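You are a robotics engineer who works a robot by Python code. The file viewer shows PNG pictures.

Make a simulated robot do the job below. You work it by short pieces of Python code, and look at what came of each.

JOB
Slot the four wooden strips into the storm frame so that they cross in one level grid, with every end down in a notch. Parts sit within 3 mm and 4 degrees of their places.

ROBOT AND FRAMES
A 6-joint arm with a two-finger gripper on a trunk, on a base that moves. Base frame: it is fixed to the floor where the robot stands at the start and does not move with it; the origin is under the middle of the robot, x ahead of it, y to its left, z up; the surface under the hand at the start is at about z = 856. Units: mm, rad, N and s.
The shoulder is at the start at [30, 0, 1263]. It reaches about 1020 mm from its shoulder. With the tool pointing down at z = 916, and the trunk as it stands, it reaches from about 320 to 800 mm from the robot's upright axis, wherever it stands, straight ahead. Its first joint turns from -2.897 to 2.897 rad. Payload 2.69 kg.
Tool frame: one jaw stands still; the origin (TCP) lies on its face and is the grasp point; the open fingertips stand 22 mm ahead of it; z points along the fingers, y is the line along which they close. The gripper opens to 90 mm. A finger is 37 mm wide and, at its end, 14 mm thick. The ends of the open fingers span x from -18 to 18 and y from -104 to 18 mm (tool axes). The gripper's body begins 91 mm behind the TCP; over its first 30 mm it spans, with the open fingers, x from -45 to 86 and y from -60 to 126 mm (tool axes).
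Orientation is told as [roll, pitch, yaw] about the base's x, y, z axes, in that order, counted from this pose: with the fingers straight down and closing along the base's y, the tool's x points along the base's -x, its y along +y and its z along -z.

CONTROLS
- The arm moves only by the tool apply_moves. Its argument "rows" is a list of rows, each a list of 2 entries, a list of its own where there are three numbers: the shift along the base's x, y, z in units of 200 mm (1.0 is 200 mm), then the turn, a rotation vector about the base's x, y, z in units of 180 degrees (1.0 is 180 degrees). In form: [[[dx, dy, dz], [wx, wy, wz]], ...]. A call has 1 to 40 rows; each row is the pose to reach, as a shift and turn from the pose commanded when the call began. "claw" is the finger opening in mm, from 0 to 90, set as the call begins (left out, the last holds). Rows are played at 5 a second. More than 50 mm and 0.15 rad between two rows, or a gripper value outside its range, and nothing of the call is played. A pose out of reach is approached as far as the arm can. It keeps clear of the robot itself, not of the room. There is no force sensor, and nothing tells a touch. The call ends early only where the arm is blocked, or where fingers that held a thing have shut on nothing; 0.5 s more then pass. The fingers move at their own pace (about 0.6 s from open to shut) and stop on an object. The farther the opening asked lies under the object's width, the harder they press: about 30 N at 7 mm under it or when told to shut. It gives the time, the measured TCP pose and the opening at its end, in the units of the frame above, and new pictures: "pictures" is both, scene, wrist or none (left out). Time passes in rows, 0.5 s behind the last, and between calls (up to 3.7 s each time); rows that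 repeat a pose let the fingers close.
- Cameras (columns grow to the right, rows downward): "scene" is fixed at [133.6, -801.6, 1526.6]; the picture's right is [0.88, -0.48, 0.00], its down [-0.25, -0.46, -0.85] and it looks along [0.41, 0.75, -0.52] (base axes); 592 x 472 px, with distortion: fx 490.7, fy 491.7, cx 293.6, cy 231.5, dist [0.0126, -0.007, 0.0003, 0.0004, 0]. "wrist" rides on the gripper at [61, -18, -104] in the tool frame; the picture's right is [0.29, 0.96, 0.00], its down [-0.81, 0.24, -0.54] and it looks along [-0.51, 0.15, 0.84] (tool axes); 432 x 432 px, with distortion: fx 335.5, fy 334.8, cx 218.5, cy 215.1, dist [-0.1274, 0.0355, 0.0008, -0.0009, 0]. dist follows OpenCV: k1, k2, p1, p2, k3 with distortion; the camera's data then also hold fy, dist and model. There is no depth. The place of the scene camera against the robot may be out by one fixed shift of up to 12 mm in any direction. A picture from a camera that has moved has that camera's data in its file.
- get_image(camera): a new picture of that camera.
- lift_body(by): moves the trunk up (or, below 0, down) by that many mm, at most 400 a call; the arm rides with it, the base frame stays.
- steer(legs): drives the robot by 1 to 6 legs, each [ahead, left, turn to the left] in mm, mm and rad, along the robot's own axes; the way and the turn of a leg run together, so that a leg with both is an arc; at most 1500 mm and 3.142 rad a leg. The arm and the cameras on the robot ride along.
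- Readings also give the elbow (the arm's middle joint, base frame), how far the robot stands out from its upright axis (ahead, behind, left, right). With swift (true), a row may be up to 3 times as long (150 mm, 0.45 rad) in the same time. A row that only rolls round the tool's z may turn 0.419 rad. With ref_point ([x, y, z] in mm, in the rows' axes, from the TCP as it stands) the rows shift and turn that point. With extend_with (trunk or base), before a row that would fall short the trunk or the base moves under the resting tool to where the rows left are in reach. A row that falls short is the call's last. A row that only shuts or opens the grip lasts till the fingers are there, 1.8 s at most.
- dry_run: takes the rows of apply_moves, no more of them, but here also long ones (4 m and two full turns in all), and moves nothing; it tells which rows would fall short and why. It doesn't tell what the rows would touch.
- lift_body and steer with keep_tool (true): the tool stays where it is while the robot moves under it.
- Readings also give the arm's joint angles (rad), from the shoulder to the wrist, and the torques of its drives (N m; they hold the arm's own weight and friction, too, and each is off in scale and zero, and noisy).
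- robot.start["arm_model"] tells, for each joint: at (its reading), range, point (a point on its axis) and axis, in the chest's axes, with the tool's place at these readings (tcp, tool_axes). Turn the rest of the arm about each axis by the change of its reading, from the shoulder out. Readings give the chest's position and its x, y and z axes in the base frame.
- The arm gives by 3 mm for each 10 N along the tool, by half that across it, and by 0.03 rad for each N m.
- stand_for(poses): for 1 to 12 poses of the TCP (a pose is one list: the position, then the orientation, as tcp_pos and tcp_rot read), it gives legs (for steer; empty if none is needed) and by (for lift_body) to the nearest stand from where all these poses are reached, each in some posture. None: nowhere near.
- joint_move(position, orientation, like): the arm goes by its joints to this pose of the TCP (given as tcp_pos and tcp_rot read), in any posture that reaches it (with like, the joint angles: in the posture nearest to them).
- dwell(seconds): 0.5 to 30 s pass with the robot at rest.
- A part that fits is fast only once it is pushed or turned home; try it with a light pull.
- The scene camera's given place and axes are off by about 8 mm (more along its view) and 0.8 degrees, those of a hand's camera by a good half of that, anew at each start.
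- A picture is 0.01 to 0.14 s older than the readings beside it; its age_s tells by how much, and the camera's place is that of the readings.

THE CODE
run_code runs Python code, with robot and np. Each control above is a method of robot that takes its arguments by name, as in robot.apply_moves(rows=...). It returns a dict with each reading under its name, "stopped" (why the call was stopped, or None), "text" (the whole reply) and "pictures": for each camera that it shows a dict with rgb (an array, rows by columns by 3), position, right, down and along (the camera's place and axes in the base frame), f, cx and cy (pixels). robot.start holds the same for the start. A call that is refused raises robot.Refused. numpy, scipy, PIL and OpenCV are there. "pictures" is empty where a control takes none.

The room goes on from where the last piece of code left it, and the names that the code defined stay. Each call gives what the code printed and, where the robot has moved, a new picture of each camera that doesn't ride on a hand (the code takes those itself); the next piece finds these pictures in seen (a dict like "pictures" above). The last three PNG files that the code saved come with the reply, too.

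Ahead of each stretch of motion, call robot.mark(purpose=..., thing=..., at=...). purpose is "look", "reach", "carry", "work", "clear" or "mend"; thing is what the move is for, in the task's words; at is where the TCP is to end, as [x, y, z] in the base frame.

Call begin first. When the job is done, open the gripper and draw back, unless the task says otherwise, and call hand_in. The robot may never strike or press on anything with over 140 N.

Request:
begin()

```text
The code runs in /workdir/runs/start0.
time: 0.0
tcp_pos: [521.3, -101.1, 1122.6]
tcp_rot: [0.001, 0.002, -0.001]
opening: 89.9
joint angles: [0.204, 0.456, 0.0, 1.936, 0.0, 0.747, -0.206]
joint torques: [-1.18, -24.39, 0.72, -8.43, 0.03, -0.08, 0.08]
elbow: [240.3, -41.8, 1610.4]
trunk travel left (down, up): [-332.0, 208.0]
robot x, y, heading: [-1.0, -1.2, -0.004]
stands out: [578.0, 270.0, 270.0, 270.0]
chest position: [4.1, -0.5, 1261.5]
chest axes: [[1.0, 0.0, -0.0029], [0.0, 1.0, 0.0005], [0.0029, -0.0005, 1.0]]
at 0 s; pictures: scene
```

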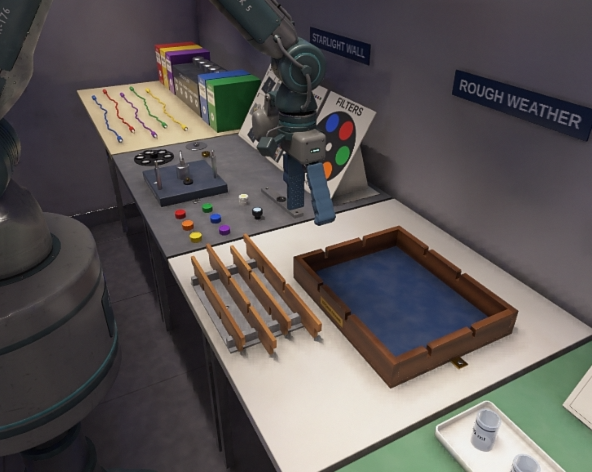

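```python
from PIL import Image
import cv2, json
print(robot.start.keys())
print(robot.start['text'])
print(robot.start['arm_model'])
s=robot.get_image(camera='scene'); w=robot.get_image(camera='wrist')
print(s.keys())
S0=s['pictures']['scene']; W0=w['pictures']['wrist']
for P in (S0,W0):
    print({k:v for k,v in P.items() if k!='rgb'})
def crop(P,box,sc,name):
    im=Image.fromarray(np.asarray(P['rgb']).astype(np.uint8)).crop(box)
    im=im.resize((im.width*sc,im.height*sc),Image.BICUBIC); im.save(name)
crop(S0,(170,220,340,370),6,'a.png')
crop(S0,(280,215,530,400),4,'b.png')
crop(W0,(0,0,432,432),2,'c.png')
```

```text
dict_keys(['stopped', 'text', 'time', 'tcp_pos', 'tcp_rot', 'opening', 'joint angles', 'joint torques', 'elbow', 'trunk travel left (down, up)', 'robot x, y, heading', 'stands out', 'chest position', 'chest axes', 'pictures', 'arm_model'])
time: 0.0
tcp_pos: [521.3, -101.1, 1122.6]
tcp_rot: [0.001, 0.002, -0.001]
opening: 89.9
joint angles: [0.204, 0.456, 0.0, 1.936, 0.0, 0.747, -0.206]
joint torques: [-1.18, -24.39, 0.72, -8.43, 0.03, -0.08, 0.08]
elbow: [240.3, -41.8, 1610.4]
trunk travel left (down, up): [-332.0, 208.0]
robot x, y, heading: [-1.0, -1.2, -0.004]
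stands out: [578.0, 270.0, 270.0, 270.0]
chest position: [4.1, -0.5, 1261.5]
chest axes: [[1.0, 0.0, -0.0029], [0.0, 1.0, 0.0005], [0.0029, -0.0005, 1.0]]
{'at': [0.20508, 0.45588, 0.0, 1.93644, 0.00035, 0.74752, -0.20543], 'range': [[-2.86234, 2.86234], [-1.46608, 2.05949], [0.0, 0.0], [0.03491, 2.56563], [-2.86234, 2.86234], [-2.00713, 2.00713], [-3.00197, 3.00197]], 'point': [[26.9, 0.6, -172.4], [26.4, 0.7, 0.8], [78.5, -10.2, 110.2], [235.0, -42.7, 348.1], [343.4, -65.3, 287.7], [513.7, -100.7, 101.8], [514.0, -100.7, 31.8]], 'axis': [[0.0029, -0.0005, -1.0], [0.2036, 0.9791, 0.0001], [0.0, 0.0, 0.0], [0.2036, 0.9791, 0.0001], [0.669, -0.1391, -0.7301], [0.2038, 0.979, 0.0003], [0.0048, -0.0007, -1.0]], 'slides': [False, False, False, False, False, False, False], 'tcp': [514.8, -100.8, -136.2], 'tool_axes': [[-1.0, -0.0001, -0.0048], [-0.0001, 1.0, -0.0007], [0.0048, -0.0007, -1.0]]}
dict_keys(['stopped', 'text', 'taken', 'pictures'])
{'position': array([ 133.6, -801.6, 1526.6]), 'right': array([ 0.8787, -0.4773,  0.    ]), 'down': array([-0.249 , -0.4585, -0.8531]), 'along': array([ 0.4072,  0.7497, -0.5217]), 'f': 490.7, 'cx': 293.6, 'cy': 231.5, 'fy': 491.7, 'dist': array([ 0.0126, -0.007 ,  0.0003,  0.0004,  0.    ]), 'model': 'radial', 'age_s': 0.016}
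{'position': array([ 461.2, -119.8, 1227.3]), 'right': array([-2.888e-01,  9.574e-01, -3.000e-04]), 'down': array([0.8085, 0.2441, 0.5355]), 'along': array([ 0.5128,  0.1544, -0.8445]), 'f': 335.5, 'cx': 218.5, 'cy': 215.1, 'fy': 334.8, 'dist': array([-0.1274,  0.0355,  0.0008, -0.0009,  0.    ]), 'model': 'radial', 'age_s': 0.05}
at 0 s; pictures: a.png, b.png, c.png
```

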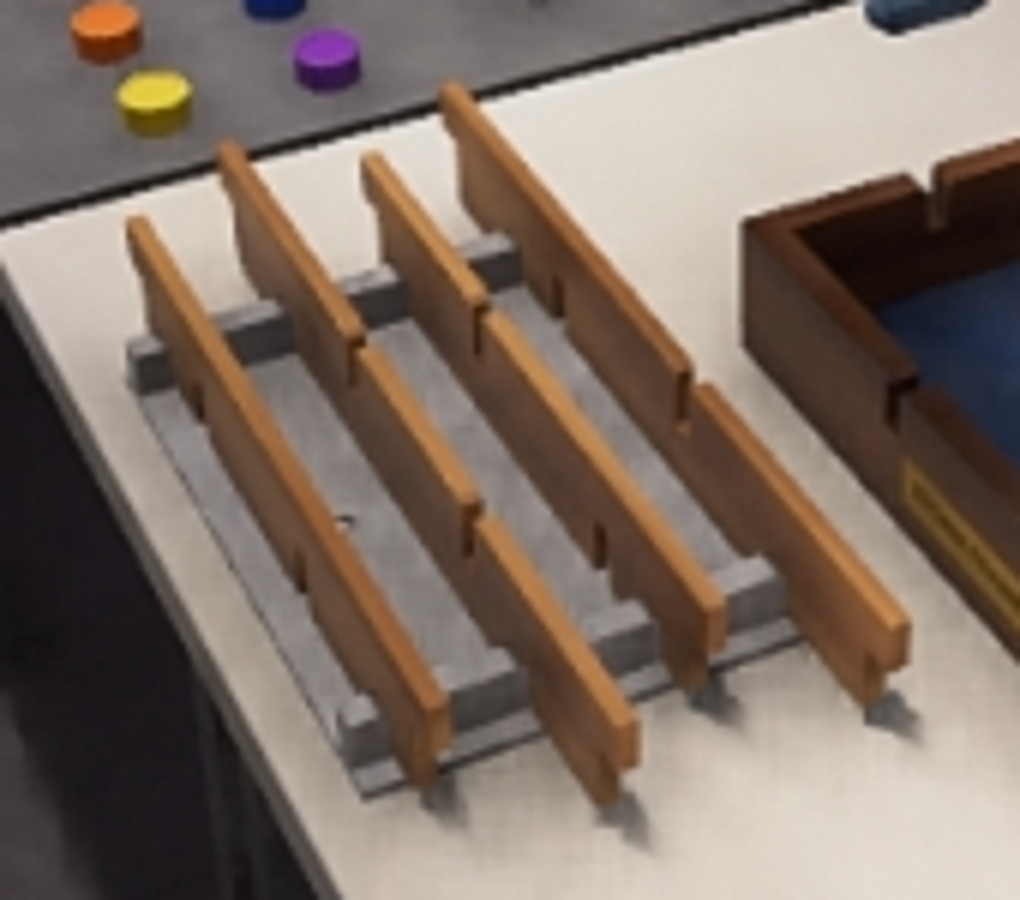

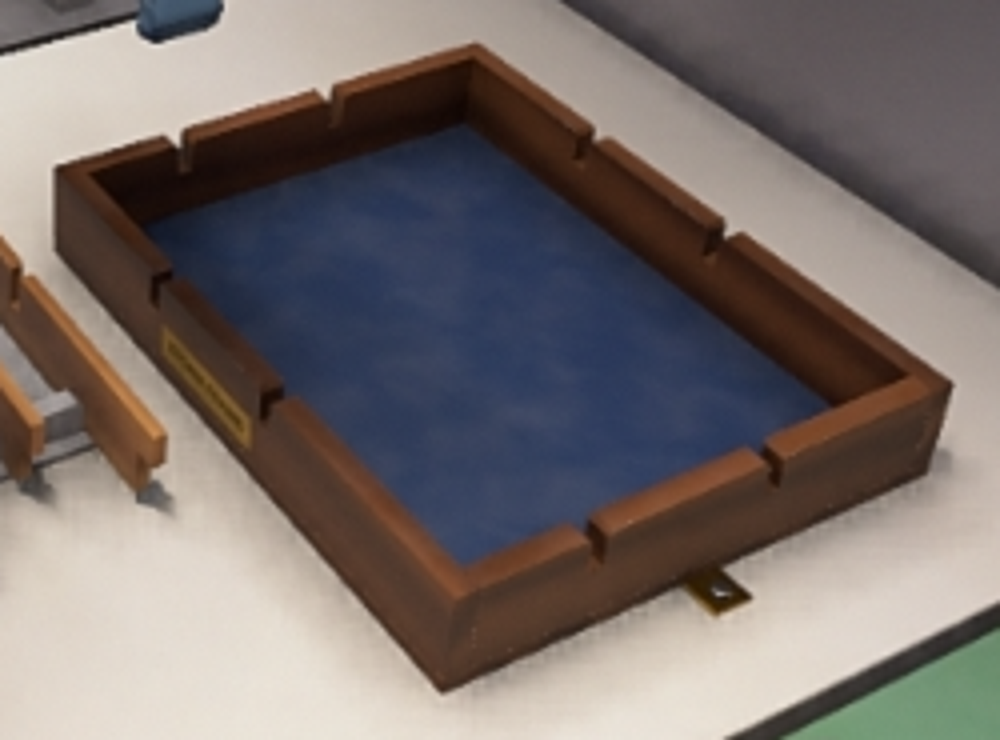

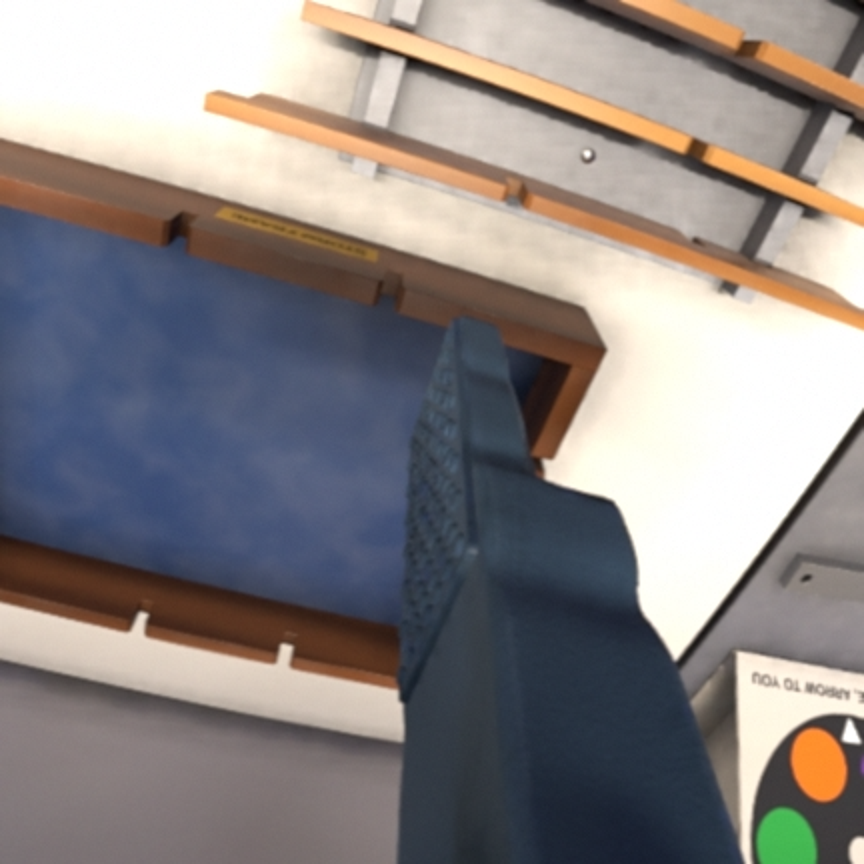

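```python
from scipy.spatial.transform import Rotation as Rot
def camR(P):
    R=np.array([P['right'],P['down'],P['along']],float)
    u,_,vt=np.linalg.svd(R); return u@vt
def K(P): return np.array([[P['f'],0,P['cx']],[0,P['fy'],P['cy']],[0,0,1.]])
def proj(P,X):
    X=np.atleast_2d(np.array(X,float)); Xc=(X-P['position'])@camR(P).T
    x=Xc[:,0]/Xc[:,2]; y=Xc[:,1]/Xc[:,2]; k1,k2,p1,p2,k3=P['dist']; r2=x*x+y*y
    d=1+k1*r2+k2*r2**2+k3*r2**3
    xd=x*d+2*p1*x*y+p2*(r2+2*x*x); yd=y*d+p1*(r2+2*y*y)+2*p2*x*y
    return np.c_[P['f']*xd+P['cx'],P['fy']*yd+P['cy']]
def ray(P,uv):
    uv=np.array(uv,float).reshape(-1,1,2)
    n=cv2.undistortPointsIter(uv,K(P),np.array(P['dist'],float),None,None,(cv2.TERM_CRITERIA_COUNT,50,0)).reshape(-1,2)
    d=np.c_[n,np.ones(len(n))]@camR(P); return d/np.linalg.norm(d,axis=1)[:,None]
def onz(P,uv,z):
    d=ray(P,uv); t=(z-P['position'][2])/d[:,2]; return P['position']+d*t[:,None]
def tri(obs):
    A=np.zeros((3,3));b=np.zeros(3)
    for P,uv in obs:
        d=ray(P,uv)[0];M=np.eye(3)-np.outer(d,d);A+=M;b+=M@P['position']
    X=np.linalg.solve(A,b)
    return X,[np.round(proj(P,X)[0]-uv,1) for P,uv in obs]
np.set_printoptions(precision=2,suppress=True,linewidth=150)
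def un(p,o,sc): return (np.array(p,float)+.5)/sc-.5+np.array(o)
a=lambda *p:un(p,(170,220),6); b=lambda *p:un(p,(280,215),4); c=lambda *p:un(p,(0,0),2)
print('corner',tri([(S0,b(56,168)),(W0,c(606,349))]))
print('corner bot',tri([(S0,b(56,250)),(W0,c(584,307))]))
print('s4 end',tri([(S0,a(910,618)),(W0,c(205,108))]))
print('s3 end',tri([(S0,a(725,600)),(W0,c(302,18))]))
print('frame bottom',onz(S0,[b(56,250),b(442,692),b(927,472)],856))
for z in (900,905,910):
    print(z,onz(S0,[b(56,168),b(457,600),b(953,383),b(476,42)],z))
    print(onz(S0,[a(135,217),a(438,702),a(228,143),a(628,718),a(371,153),a(716,603),a(451,85),a(900,621)],z))
crop(S0,(240,90,360,240),6,'a.png')
crop(W0,(90,0,270,130),6,'b.png')
crop(W0,(252,0,432,190),5,'c.png')
```

```text
corner (array([583.46,  17.99, 888.37]), [array([ 1.8, -0.5]), array([ 2.4, -3. ])])
corner bot (array([582.  ,  15.51, 831.73]), [array([ 1.7, -0.4]), array([ 2.1, -2.5])])
s4 end (array([ 518.71, -211.34,  897.41]), [array([ 2.4, -0.8]), array([ 2.6, -4.4])])
s3 end (array([ 470.9 , -175.97,  896.34]), [array([ 2. , -0.3]), array([ 2.6, -3.8])])
frame bottom [[ 562.32  -12.43  856.  ]
 [ 557.59 -369.18  856.  ]
 [ 850.7  -373.61  856.  ]]
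900 [[ 570.89    3.35  900.  ]
 [ 566.   -361.47  900.  ]
 [ 864.59 -364.64  900.  ]
 [ 867.81    0.33  900.  ]]
[[ 370.55  116.21  900.  ]
 [ 367.46 -177.26  900.  ]
 [ 419.13  148.28  900.  ]
 [ 414.85 -210.76  900.  ]
 [ 465.66  114.81  900.  ]
 [ 462.03 -178.39  900.  ]
 [ 513.38  146.23  900.  ]
 [ 508.67 -213.15  900.  ]]
905 [[ 567.4    -3.07  905.  ]
 [ 562.55 -364.98  905.  ]
 [ 858.76 -368.12  905.  ]
 [ 861.95   -6.07  905.  ]]
[[ 368.66  108.89  905.  ]
 [ 365.59 -182.24  905.  ]
 [ 416.85  140.7   905.  ]
 [ 412.61 -215.47  905.  ]
 [ 463.01  107.5   905.  ]
 [ 459.4  -183.36  905.  ]
 [ 510.35  138.67  905.  ]
 [ 505.67 -217.85  905.  ]]
910 [[ 563.91   -9.49  910.  ]
 [ 559.1  -368.49  910.  ]
 [ 852.92 -371.61  910.  ]
 [ 856.09  -12.47  910.  ]]
[[ 366.77  101.57  910.  ]
 [ 363.73 -187.22  910.  ]
 [ 414.57  133.12  910.  ]
 [ 410.37 -220.19  910.  ]
 [ 460.36  100.19  910.  ]
 [ 456.78 -188.34  910.  ]
 [ 507.32  131.1   910.  ]
 [ 502.68 -222.54  910.  ]]
at 0 s; pictures: a.png, b.png, c.png
```

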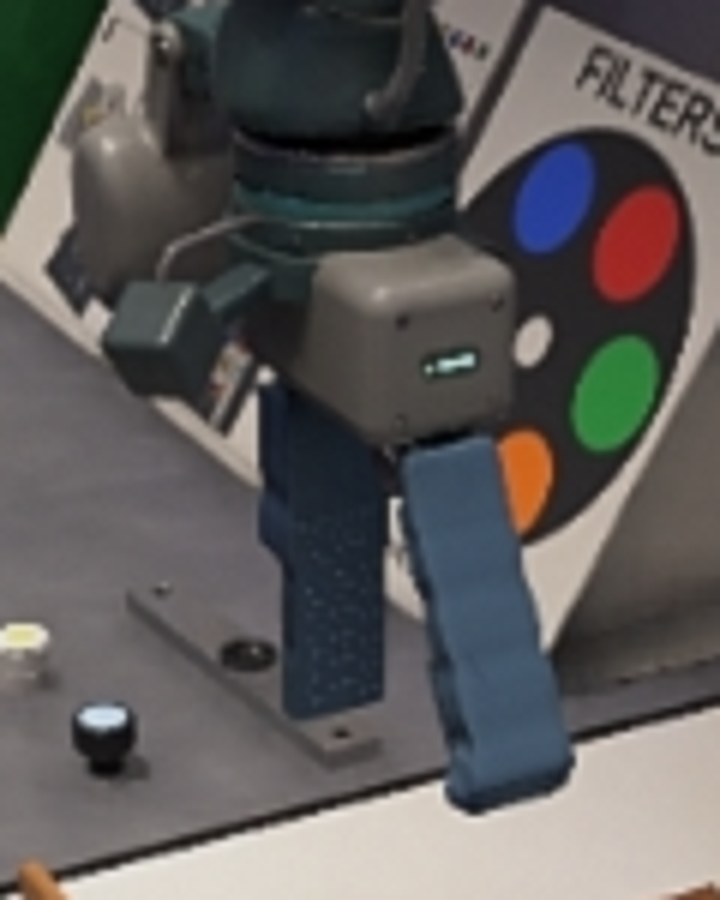

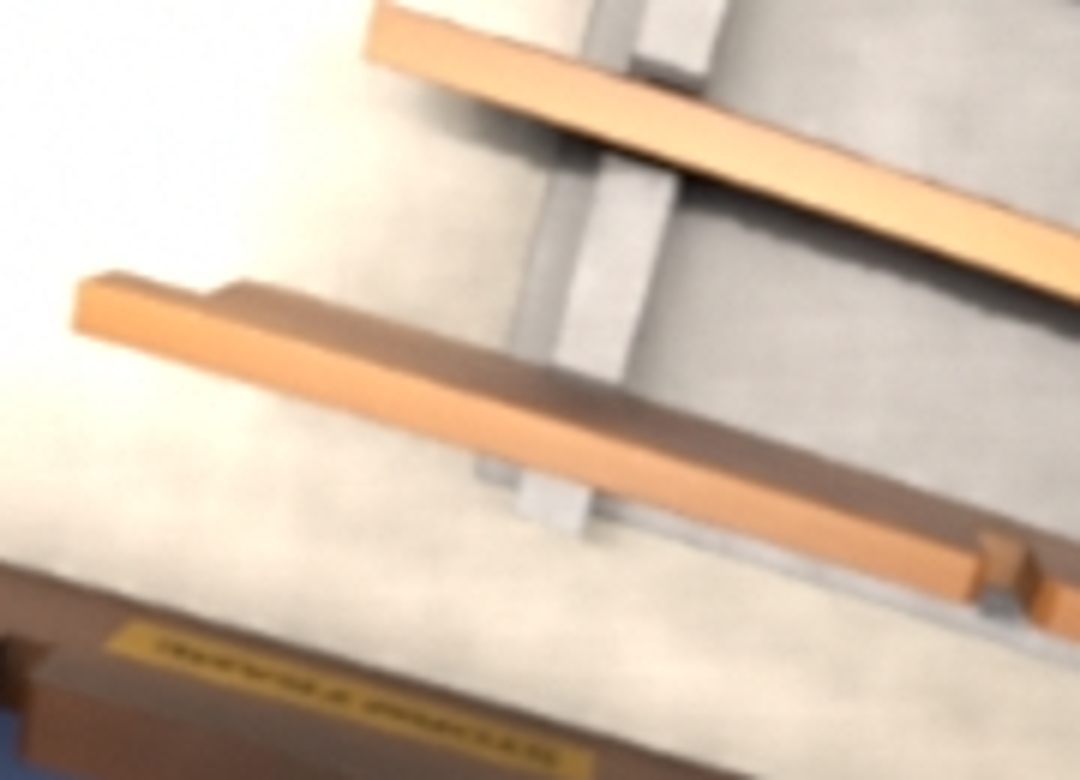

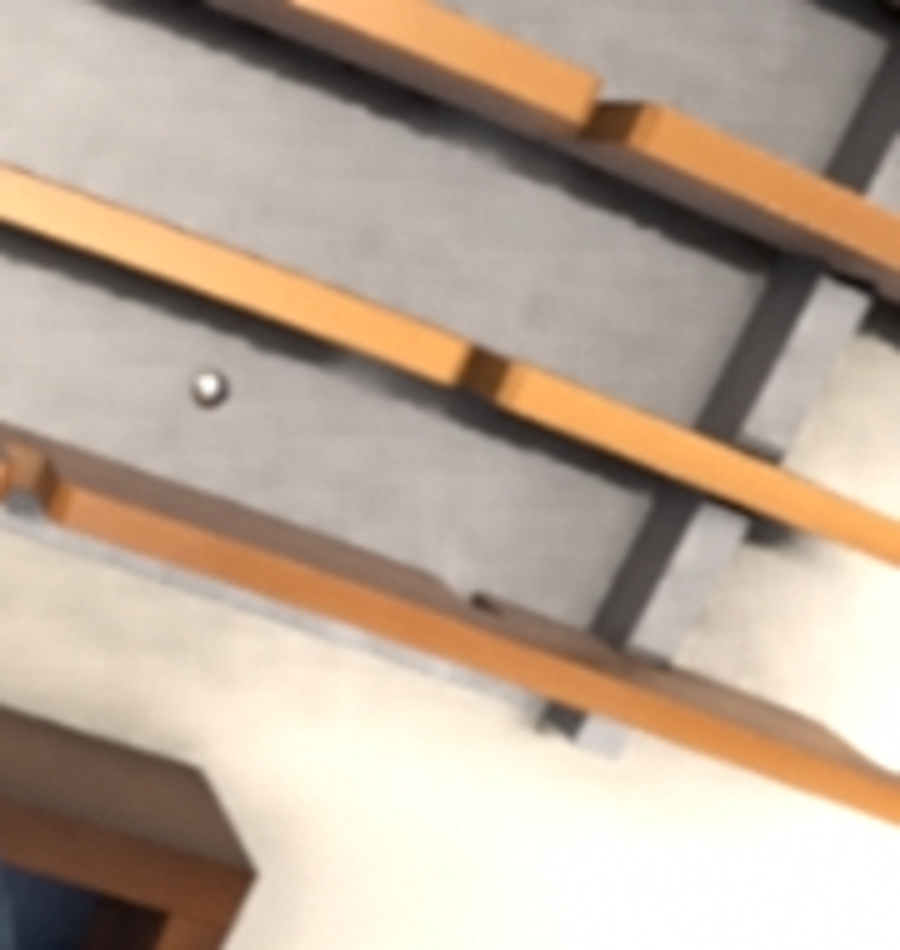

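```python
z=903
def onx(P,uv,x):
    d=ray(P,uv); t=(x-P['position'][0])/d[:,0]; return P['position']+d*t[:,None]
print('corners',onz(S0,[b(56,168),b(457,600),b(953,383),b(476,42)],z))
print('notches near',onz(S0,[b(168,278),b(278,395)],z))
print('notches far',onz(S0,[b(594,136),b(725,229)],z))
print('notches -y',onz(S0,[b(588,527),b(763,450)],z))
print('notches +y',onz(S0,[b(178,137),b(329,92)],z))
print('ends',onz(S0,[a(135,217),a(438,702),a(228,143),a(628,718),a(371,153),a(716,603),a(451,85),a(900,621)],z))
print('s1',onx(S0,[a(198,385),a(200,420),a(299,552),a(302,590),a(422,788),a(432,710)],363))
print('s2',onx(S0,[a(353,345),a(354,385),a(468,512),a(468,558),a(600,808),a(620,725),a(620,770)],411))
print('s3',onx(S0,[a(478,312),a(478,355),a(600,525),a(600,567),a(690,692),a(708,610),a(708,655)],457.5))
print('s4',onx(S0,[a(557,280),a(557,316),a(683,385),a(683,425),a(866,708),a(890,628),a(890,670)],504))
print('tip in scene',proj(S0,[[521.3-18.5,-101.1,1100.6],[521.3+18.5,-101.1,1100.6]]),un((288,718),(240,90),6),un((383,700),(240,90),6))
print('tip in wrist',proj(W0,[[521.3-18.5,-101.1,1100.6],[521.3+18.5,-101.1,1100.6],[521.3-18.5,-101.1+14,1100.6]])*2)
crop(W0,(180,140,330,360),5,'c.png')
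```

```text
corners [[ 568.8    -0.5   903.  ]
 [ 563.93 -363.57  903.  ]
 [ 861.09 -366.73  903.  ]
 [ 864.29   -3.51  903.  ]]
notches near [[ 571.77 -116.58  903.  ]
 [ 570.64 -219.58  903.  ]]
notches far [[ 856.46 -119.56  903.  ]
 [ 856.46 -222.17  903.  ]]
notches -y [[ 641.45 -357.12  903.  ]
 [ 745.83 -357.66  903.  ]]
notches +y [[645.55  -6.33 903.  ]
 [750.14  -7.86 903.  ]]
ends [[ 369.41  111.82  903.  ]
 [ 366.34 -180.24  903.  ]
 [ 417.76  143.73  903.  ]
 [ 413.51 -213.59  903.  ]
 [ 464.07  110.43  903.  ]
 [ 460.45 -181.37  903.  ]
 [ 511.56  141.69  903.  ]
 [ 506.87 -215.97  903.  ]]
s1 [[ 363.     29.84  881.73]
 [ 363.     32.78  863.93]
 [ 363.    -68.74  878.68]
 [ 363.    -67.78  861.37]
 [ 363.   -169.68  859.83]
 [ 363.   -183.61  904.1 ]]
s2 [[ 411.     -2.25  903.38]
 [ 411.      0.35  884.01]
 [ 411.   -101.48  900.68]
 [ 411.    -98.9   879.15]
 [ 411.   -196.78  852.16]
 [ 411.   -213.16  900.97]
 [ 411.   -212.22  881.78]]
s3 [[ 457.5    -5.84  903.79]
 [ 457.5    -3.47  883.11]
 [ 457.5  -103.4   877.87]
 [ 457.5  -102.29  858.56]
 [ 457.5  -168.47  856.23]
 [ 457.5  -181.57  901.53]
 [ 457.5  -181.31  882.58]]
s4 [[ 504.     28.07  880.7 ]
 [ 504.     29.42  863.12]
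 [ 504.    -75.25  900.91]
 [ 504.    -74.84  883.11]
 [ 504.   -202.    856.19]
 [ 504.   -214.84  900.46]
 [ 504.   -215.67  883.7 ]]
tip in scene [[288.18 204.3 ]
 [305.75 199.79]] [287.58 209.25] [303.42 206.25]
tip in wrist [[467.07 279.99]
 [415.75 431.36]
 [533.44 299.58]]
at 0 s; pictures: c.png
```

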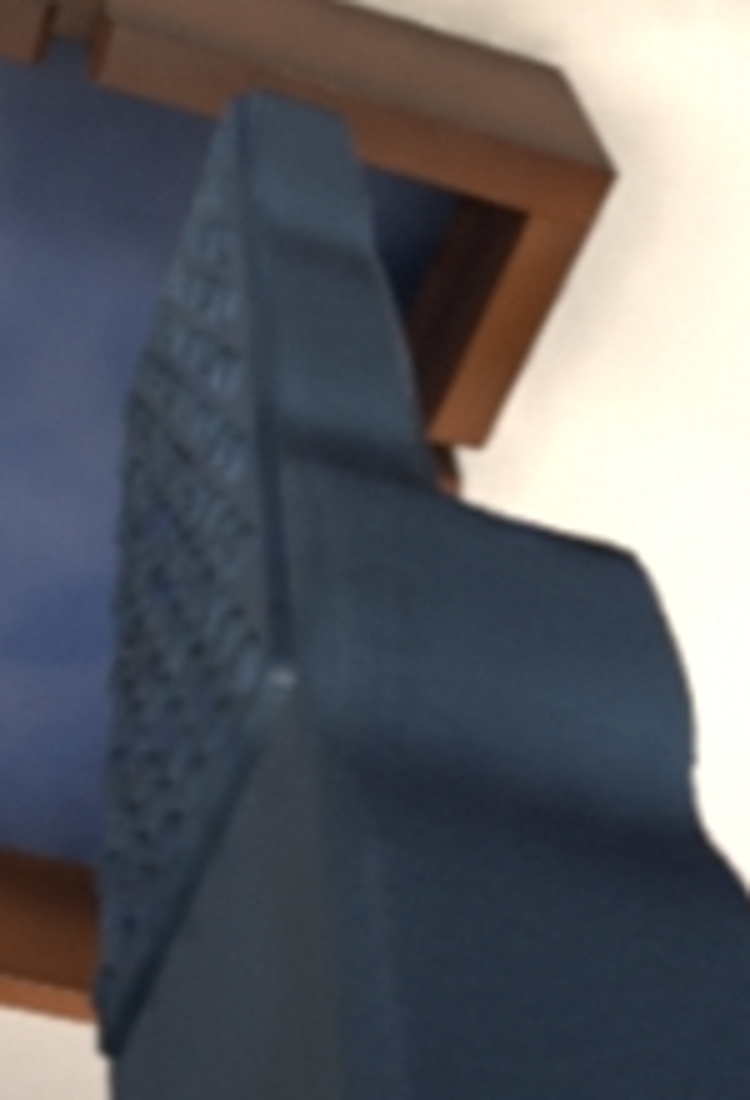

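```python
R0=np.diag([-1.,1,-1])
def toolR(rpy): return Rot.from_euler('xyz',rpy).as_matrix()@R0
cmd={'p':np.array(robot.start['tcp_pos'],float),'R':Rot.from_euler('xyz',[0,0,0])}
LOG=[dict(name='start',p=np.array(robot.start['tcp_pos']),rpy=np.array(robot.start['tcp_rot']),W=W0,S=S0,op=89.9,tq=np.array(robot.start['joint torques']),q=np.array(robot.start['joint angles']),cp=cmd['p'].copy())]
def mkrows(poses):
    return [[list(map(float,(p-cmd['p'])/200)),list(map(float,(R*cmd['R'].inv()).as_rotvec()/np.pi))] for p,R in poses]
def play(poses,name,claw=None,pics='both'):
    kw={} if claw is None else {'claw':claw}
    r=robot.apply_moves(rows=mkrows(poses),pictures=pics,**kw)
    cmd['p'],cmd['R']=np.array(poses[-1][0],float),poses[-1][1]
    L=dict(name=name,p=np.array(r['tcp_pos']),rpy=np.array(r['tcp_rot']),W=r['pictures'].get('wrist'),S=r['pictures'].get('scene'),op=r['opening'],tq=np.array(r['joint torques']),q=np.array(r['joint angles']),cp=cmd['p'].copy(),r=r)
    LOG.append(L)
    print(len(LOG)-1,name,'stopped',r['stopped'],'t',r['time'],'cmd',cmd['p'],np.round(cmd['R'].as_euler('xyz'),4).tolist(),'got',L['p'],L['rpy'].tolist(),'op',L['op'],'\n  tq',L['tq'],'q',L['q'],'chest',r['chest position'],r['robot x, y, heading'])
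    return L
def yawR(deg,roll=0,pitch=0): return Rot.from_euler('xyz',[roll,pitch,np.radians(deg)])
def line(p1,R1,n=None,v=30,w=0.11,p0=None,R0_=None):
    p0=cmd['p'] if p0 is None else np.array(p0,float); Ra=cmd['R'] if R0_ is None else R0_
    p1=np.array(p1,float); rv=(R1*Ra.inv()).as_rotvec()
    if n is None: n=max(2,int(np.ceil(max(np.linalg.norm(p1-p0)/v,np.linalg.norm(rv)/w))))
    t=np.arange(1,n+1)/n; s=0.5*t+0.5*(3*t*t-2*t**3)
    return [(p0+(p1-p0)*k,Rot.from_rotvec(rv*k)*Ra) for k in s]
robot.mark(purpose='reach',thing='long wooden strip with both slots up',at=[428,-33,895])
L=play(line([470,-62,1095],yawR(-52)),'in1',claw=28)
crop(L['W'],(0,0,432,432),2,'a.png')
L=play(line([433,-33,1025],yawR(-90)),'in2')
crop(L['W'],(0,0,432,432),2,'b.png')
crop(L['S'],(150,100,400,370),4,'c.png')
```

```text
1 in1 stopped None t 3.0 cmd [ 470.  -62. 1095.] [0.0, 0.0, -0.9076] got [ 469.   -62.9 1097.7] [-0.005, 0.0, -0.909] op 27.4 
  tq [ -0.16 -21.83   0.58  -7.52  -0.03  -0.13  -0.04] q [ 0.14  0.4   0.    2.13 -0.01  0.61  0.78] chest [3.7, -0.1, 1261.5] [-1.0, -1.2, -0.004]
2 in2 stopped None t 4.8 cmd [ 433.  -33. 1025.] [0.0, 0.0, -1.5708] got [ 432.3  -32.8 1026.1] [-0.006, -0.002, -1.57] op 27.4 
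  tq [ -0.43 -22.18   0.88  -5.69   0.1   -0.06   0.06] q [ 0.08  0.5   0.    2.27 -0.01  0.37  1.49] chest [4.4, 0.8, 1263.7] [-1.0, -1.2, -0.004]
at 5 s; pictures: scene, a.png, b.png, c.png
```

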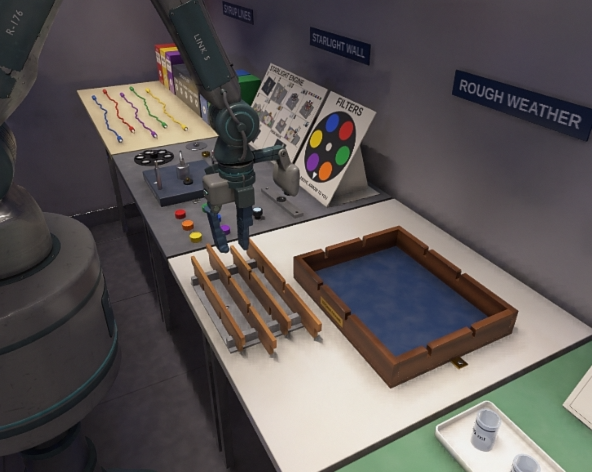

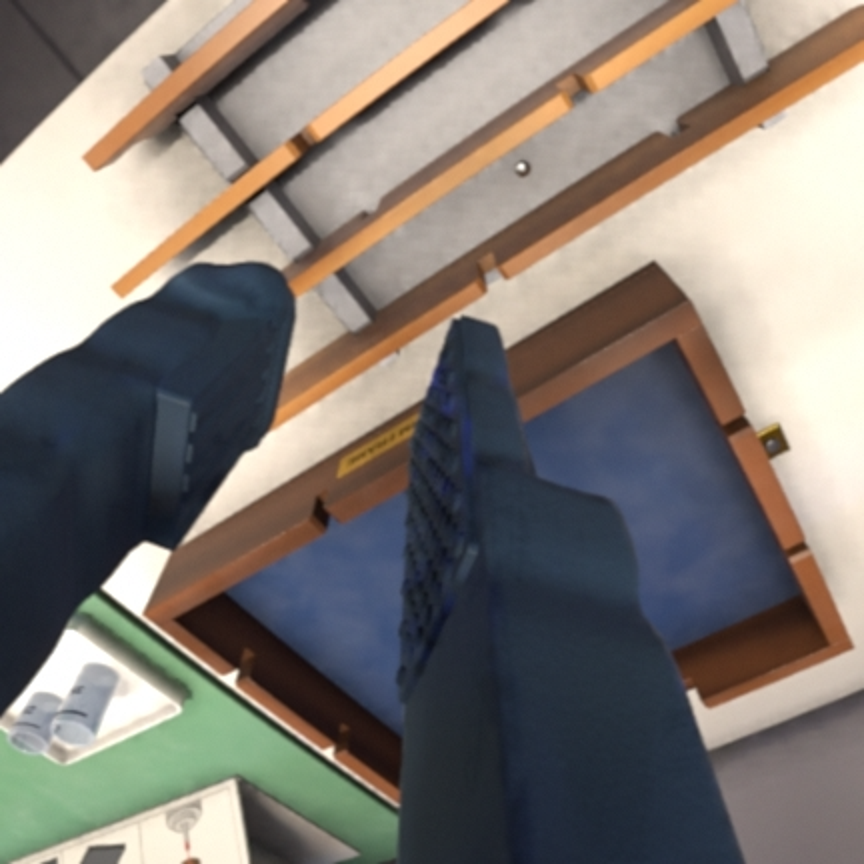

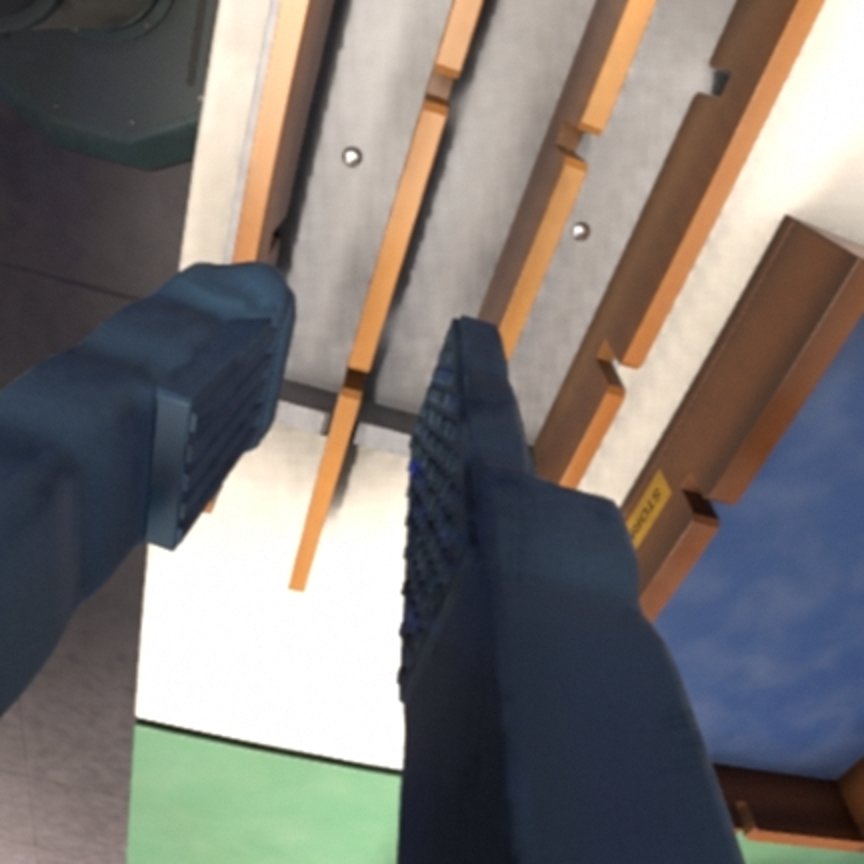

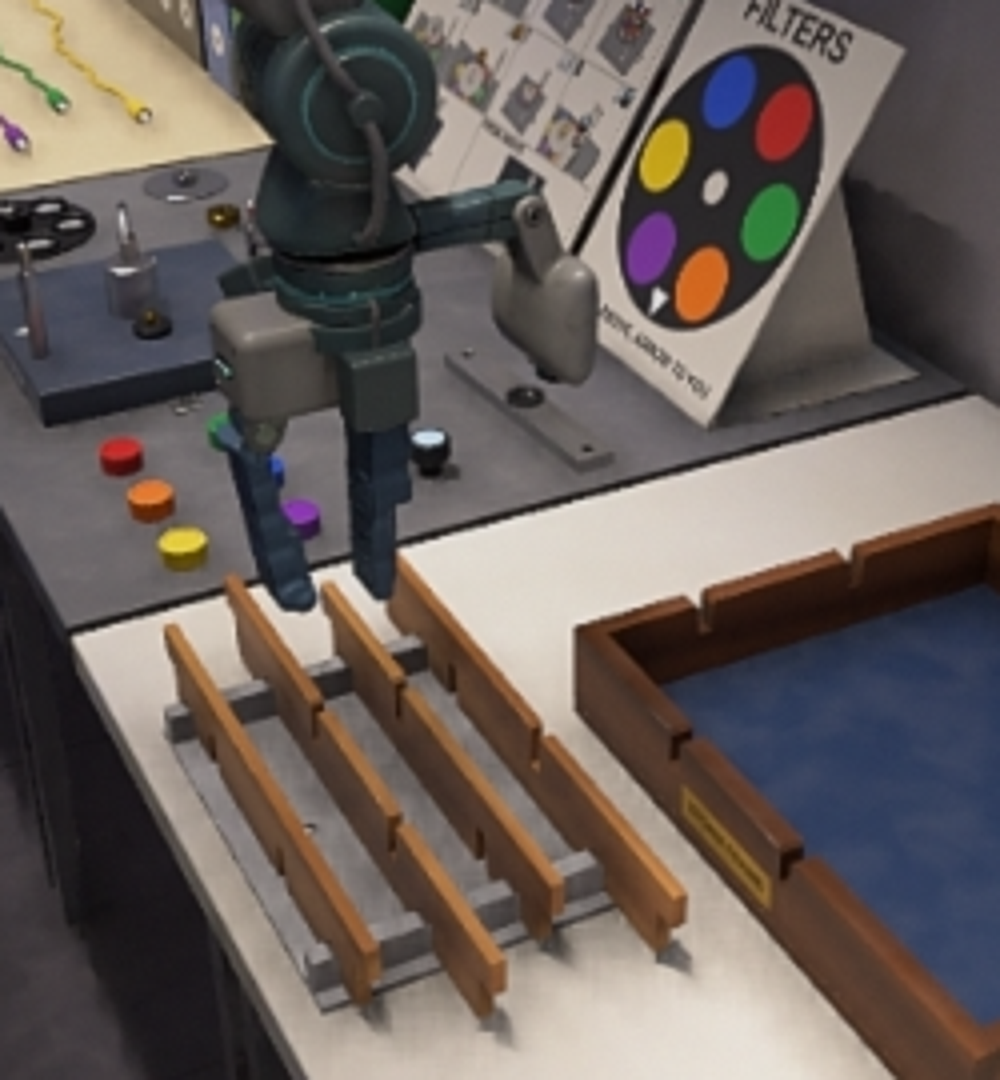

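```python
from scipy.optimize import least_squares
from scipy import ndimage as ndi
# nominal camera-in-tool from the readings
for L in LOG:
    Rt=toolR(L['rpy']); print(Rt.T@(L['W']['position']-L['p']), np.round(camR(L['W'])@Rt,4).tolist())
PR={}
def par(n,v,s): PR[n]=[float(v),float(v),float(s)]
for k in 'xyz':
    par('wt'+k,0,3.5); par('wr'+k,0,0.006); par('st'+k,0,10); par('sr'+k,0,0.012)
for n,v,s in [('Fx',572,30),('Fy',2,30),('Fz',903,20),('Fa',-0.012,.1),('Lx',296,20),('Ly',362,20),('Ft',14,5),('Tz',856,3),
  ('nx1',77,10),('nx2',181,10),('ny1',116,10),('ny2',219,10),('nw',10.5,3),('nd',18,5),('ch',2,1.5),('chd',3,1.5),
  ('th',8.5,3),('H',40,8),('eh',18,5),('el',16,5),('sd',20,4),('sw',10.5,3),('eg',1,3)]: par(n,v,s)
for i,x in zip((1,2,3,4),(372,420,467,514)):
    par(f'x{i}',x,30);par(f'y{i}',-32,30);par(f'z{i}',902,20);par(f'a{i}',-0.012,.1);par(f'r{i}',0,0.004);par(f'p{i}',0,0.0005)
def vals(): return {k:v[0] for k,v in PR.items()}
def camW(V,i):
    L=LOG[i];P=dict(L['W']);Rt=toolR(L['rpy'])
    dR=Rot.from_rotvec(Rt@np.array([V['wrx'],V['wry'],V['wrz']])+np.array([V.get(f'c{i}r'+k,0) for k in 'xyz'])).as_matrix()
    P['position']=P['position']+Rt@np.array([V['wtx'],V['wty'],V['wtz']])+np.array([V.get(f'c{i}t'+k,0) for k in 'xyz'])
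    for k in('right','down','along'):P[k]=dR@P[k]
    return P
def camS(V,i=0):
    P=dict(LOG[i]['S']);dR=Rot.from_rotvec([V['srx'],V['sry'],V['srz']]).as_matrix()
    P['position']=P['position']+np.array([V['stx'],V['sty'],V['stz']])
    for k in('right','down','along'):P[k]=dR@P[k]
    return P
def cam(V,c): return camW(V,c[1]) if c[0]=='W' else camS(V,c[1])
def Rz(a): return np.array([[np.cos(a),-np.sin(a),0],[np.sin(a),np.cos(a),0],[0,0,1.]])
def FP(V,u,v,w=0): return np.array([V['Fx'],V['Fy'],V['Fz']])+Rz(V['Fa'])@np.array([u,-v,w])
def slen(V,i): return (V['Lx'] if i in(1,3) else V['Ly'])-2*V['eg']
def SP(V,i,sx,sy,w=0): return np.array([V[f'x{i}'],V[f'y{i}'],V[f'z{i}']])+Rz(V[f'a{i}'])@np.array([sx*V['th']/2,sy*slen(V,i)/2,w])
par('Bx',490,50);par('By',-30,50);par('Bz',861,10)
B=lambda V:np.array([V['Bx'],V['By'],V['Bz']])
OBS=[(('W',0),c(606,349),lambda V:FP(V,0,0)),(('W',0),c(584,307),lambda V:FP(V,0,0,V['Tz']-V['Fz'])),(('W',0),c(571,365),lambda V:FP(V,V['Ft'],V['Ft'])),
(('W',0),c(205,108),lambda V:SP(V,4,1,-1)),(('W',0),c(302,18),lambda V:SP(V,3,1,-1)),(('W',0),c(587,155),B),
(('W',1),c(692,302),lambda V:FP(V,0,0)),(('W',1),c(656,261),lambda V:FP(V,0,0,V['Tz']-V['Fz'])),(('W',1),c(676,339),lambda V:FP(V,V['Ft'],V['Ft'])),
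(('W',1),c(852,646),lambda V:FP(V,V['Lx'],0)),(('W',1),c(144,615),lambda V:FP(V,0,V['Ly'])),(('W',1),c(112,288),lambda V:SP(V,2,-1,-1)),(('W',1),c(122,297),lambda V:SP(V,2,1,-1)),
(('W',1),c(82,157),lambda V:SP(V,1,-1,-1)),(('W',1),c(522,168),B),
(('W',2),c(787,215),lambda V:FP(V,0,0,V['Tz']-V['Fz'])),(('W',2),c(289,588),lambda V:SP(V,2,-1,-1)),(('W',2),c(304,590),lambda V:SP(V,2,1,-1)),(('W',2),c(581,231),B),
(('S',0),b(56,168),lambda V:FP(V,0,0)),(('S',0),b(457,600),lambda V:FP(V,0,V['Ly'])),(('S',0),b(953,383),lambda V:FP(V,V['Lx'],V['Ly'])),(('S',0),b(476,42),lambda V:FP(V,V['Lx'],0)),
(('S',0),b(56,250),lambda V:FP(V,0,0,V['Tz']-V['Fz'])),(('S',0),b(442,692),lambda V:FP(V,0,V['Ly'],V['Tz']-V['Fz'])),(('S',0),b(927,472),lambda V:FP(V,V['Lx'],V['Ly'],V['Tz']-V['Fz']))]
for i,(p1,p2) in zip((1,2,3,4),[((135,217),(438,702)),((228,143),(628,718)),((371,153),(716,603)),((451,85),(900,621))]):
    OBS+= [(('S',0),a(*p1),lambda V,i=i:SP(V,i,0,1)),(('S',0),a(*p2),lambda V,i=i:SP(V,i,0,-1))]
def solve(resf,free=None,loss='soft_l1',show=True):
    names=list(PR) if free is None else list(free); V=vals()
    m=np.array([PR[n][1] for n in names]); sg=np.array([PR[n][2] for n in names])
    def f(x):
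        V.update(zip(names,m+x*sg)); r=resf(V)
        if loss: r=np.sign(r)*np.sqrt(2*(np.sqrt(1+r*r)-1))
        return np.r_[r,x]
    r=least_squares(f,(np.array([PR[n][0] for n in names])-m)/sg,diff_step=None,x_scale='jac',max_nfev=30)
    sd=np.sqrt(np.diag(np.linalg.inv(r.jac.T@r.jac)))*sg
    for n,v in zip(names,m+r.x*sg):PR[n][0]=v
    if show: print('; '.join(f'{n}={PR[n][0]:.4f}±{s:.4f}' if PR[n][2]<0.2 else f'{n}={PR[n][0]:.1f}±{s:.1f}' for n,s in zip(names,sd)))
    return r
rf=lambda V:np.concatenate([(proj(cam(V,cc),fn(V))[0]-uv)/0.7 for cc,uv,fn in OBS])
r=solve(rf); print((rf(vals())*0.7).reshape(-1,2).T)
```

```text
[  60.29  -18.66 -104.6 ] [[0.2898, 0.9571, 0.0019], [-0.8072, 0.2454, -0.5369], [-0.5143, 0.1541, 0.8437]]
[  61.78  -15.38 -102.42] [[0.2893, 0.9572, 0.0005], [-0.8079, 0.2445, -0.5362], [-0.5134, 0.1548, 0.8441]]
[  61.41  -17.87 -103.12] [[0.2897, 0.9571, 0.0007], [-0.8079, 0.2449, -0.536], [-0.5131, 0.1547, 0.8442]]
wtx=2.7±1.4; wrx=-0.0043±0.0034; stx=0.9±5.5; srx=0.0044±0.0041; wty=1.0±1.4; wry=0.0020±0.0040; sty=-3.8±6.4; sry=-0.0015±0.0048; wtz=-0.4±2.6; wrz=0.0010±0.0048; stz=13.2±6.0; srz=0.0004±0.0053; Fx=576.2±0.7; Fy=10.0±0.6; Fz=912.6±2.4; Fa=-0.0133±0.0052; Lx=299.6±2.6; Ly=368.7±2.6; Ft=13.9±0.5; Tz=853.9±2.4; nx1=77.0±10.0; nx2=181.0±10.0; ny1=116.0±10.0; ny2=219.0±10.0; nw=10.5±3.0; nd=18.0±5.0; ch=2.0±1.5; chd=3.0±1.5; th=6.6±0.7; H=40.0±8.0; eh=18.0±5.0; el=16.0±5.0; sd=20.0±4.0; sw=10.5±3.0; eg=1.0±1.4; x1=373.2±1.5; y1=-21.9±1.9; z1=909.4±2.6; a1=-0.0123±0.0083; r1=-0.0000±0.0040; p1=0.0000±0.0005; x2=421.9±1.3; y2=-21.8±1.8; z2=909.0±2.4; a2=-0.0155±0.0075; r2=0.0000±0.0040; p2=-0.0000±0.0005; x3=469.2±1.2; y3=-23.9±1.6; z3=910.1±2.8; a3=-0.0130±0.0085; r3=0.0000±0.0040; p3=0.0000±0.0005; x4=517.3±1.4; y4=-24.1±1.7;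 z4=909.2±2.8; a4=-0.0163±0.0077; r4=-0.0000±0.0040; p4=0.0000±0.0005; Bx=493.6±0.6; By=-23.6±0.6; Bz=857.8±3.2
[[ 0.1   0.29  0.29 -0.01  0.03  0.14 -1.43 -0.97 -0.74  0.35 -0.1  -0.17 -0.07  0.02 -0.5   0.86  0.66  0.11  0.27 -0.1   0.16  0.09  0.19 -0.07
   0.46 -0.27  0.04 -0.23 -0.05 -0.23  0.03  0.1  -0.03 -0.06]
 [ 0.51  0.36  0.18  0.04 -0.04  0.04 -0.45 -0.02 -0.01  0.12 -0.91 -0.77  0.1   0.08 -0.03  0.03 -0.13  0.49 -0.07 -0.28 -0.77 -0.05  0.08  0.05
   0.09  0.33  0.16 -0.09 -0.12  0.28  0.1  -0.08 -0.09  0.13]]
at 5 s; pictures: none, as the robot has not moved
```

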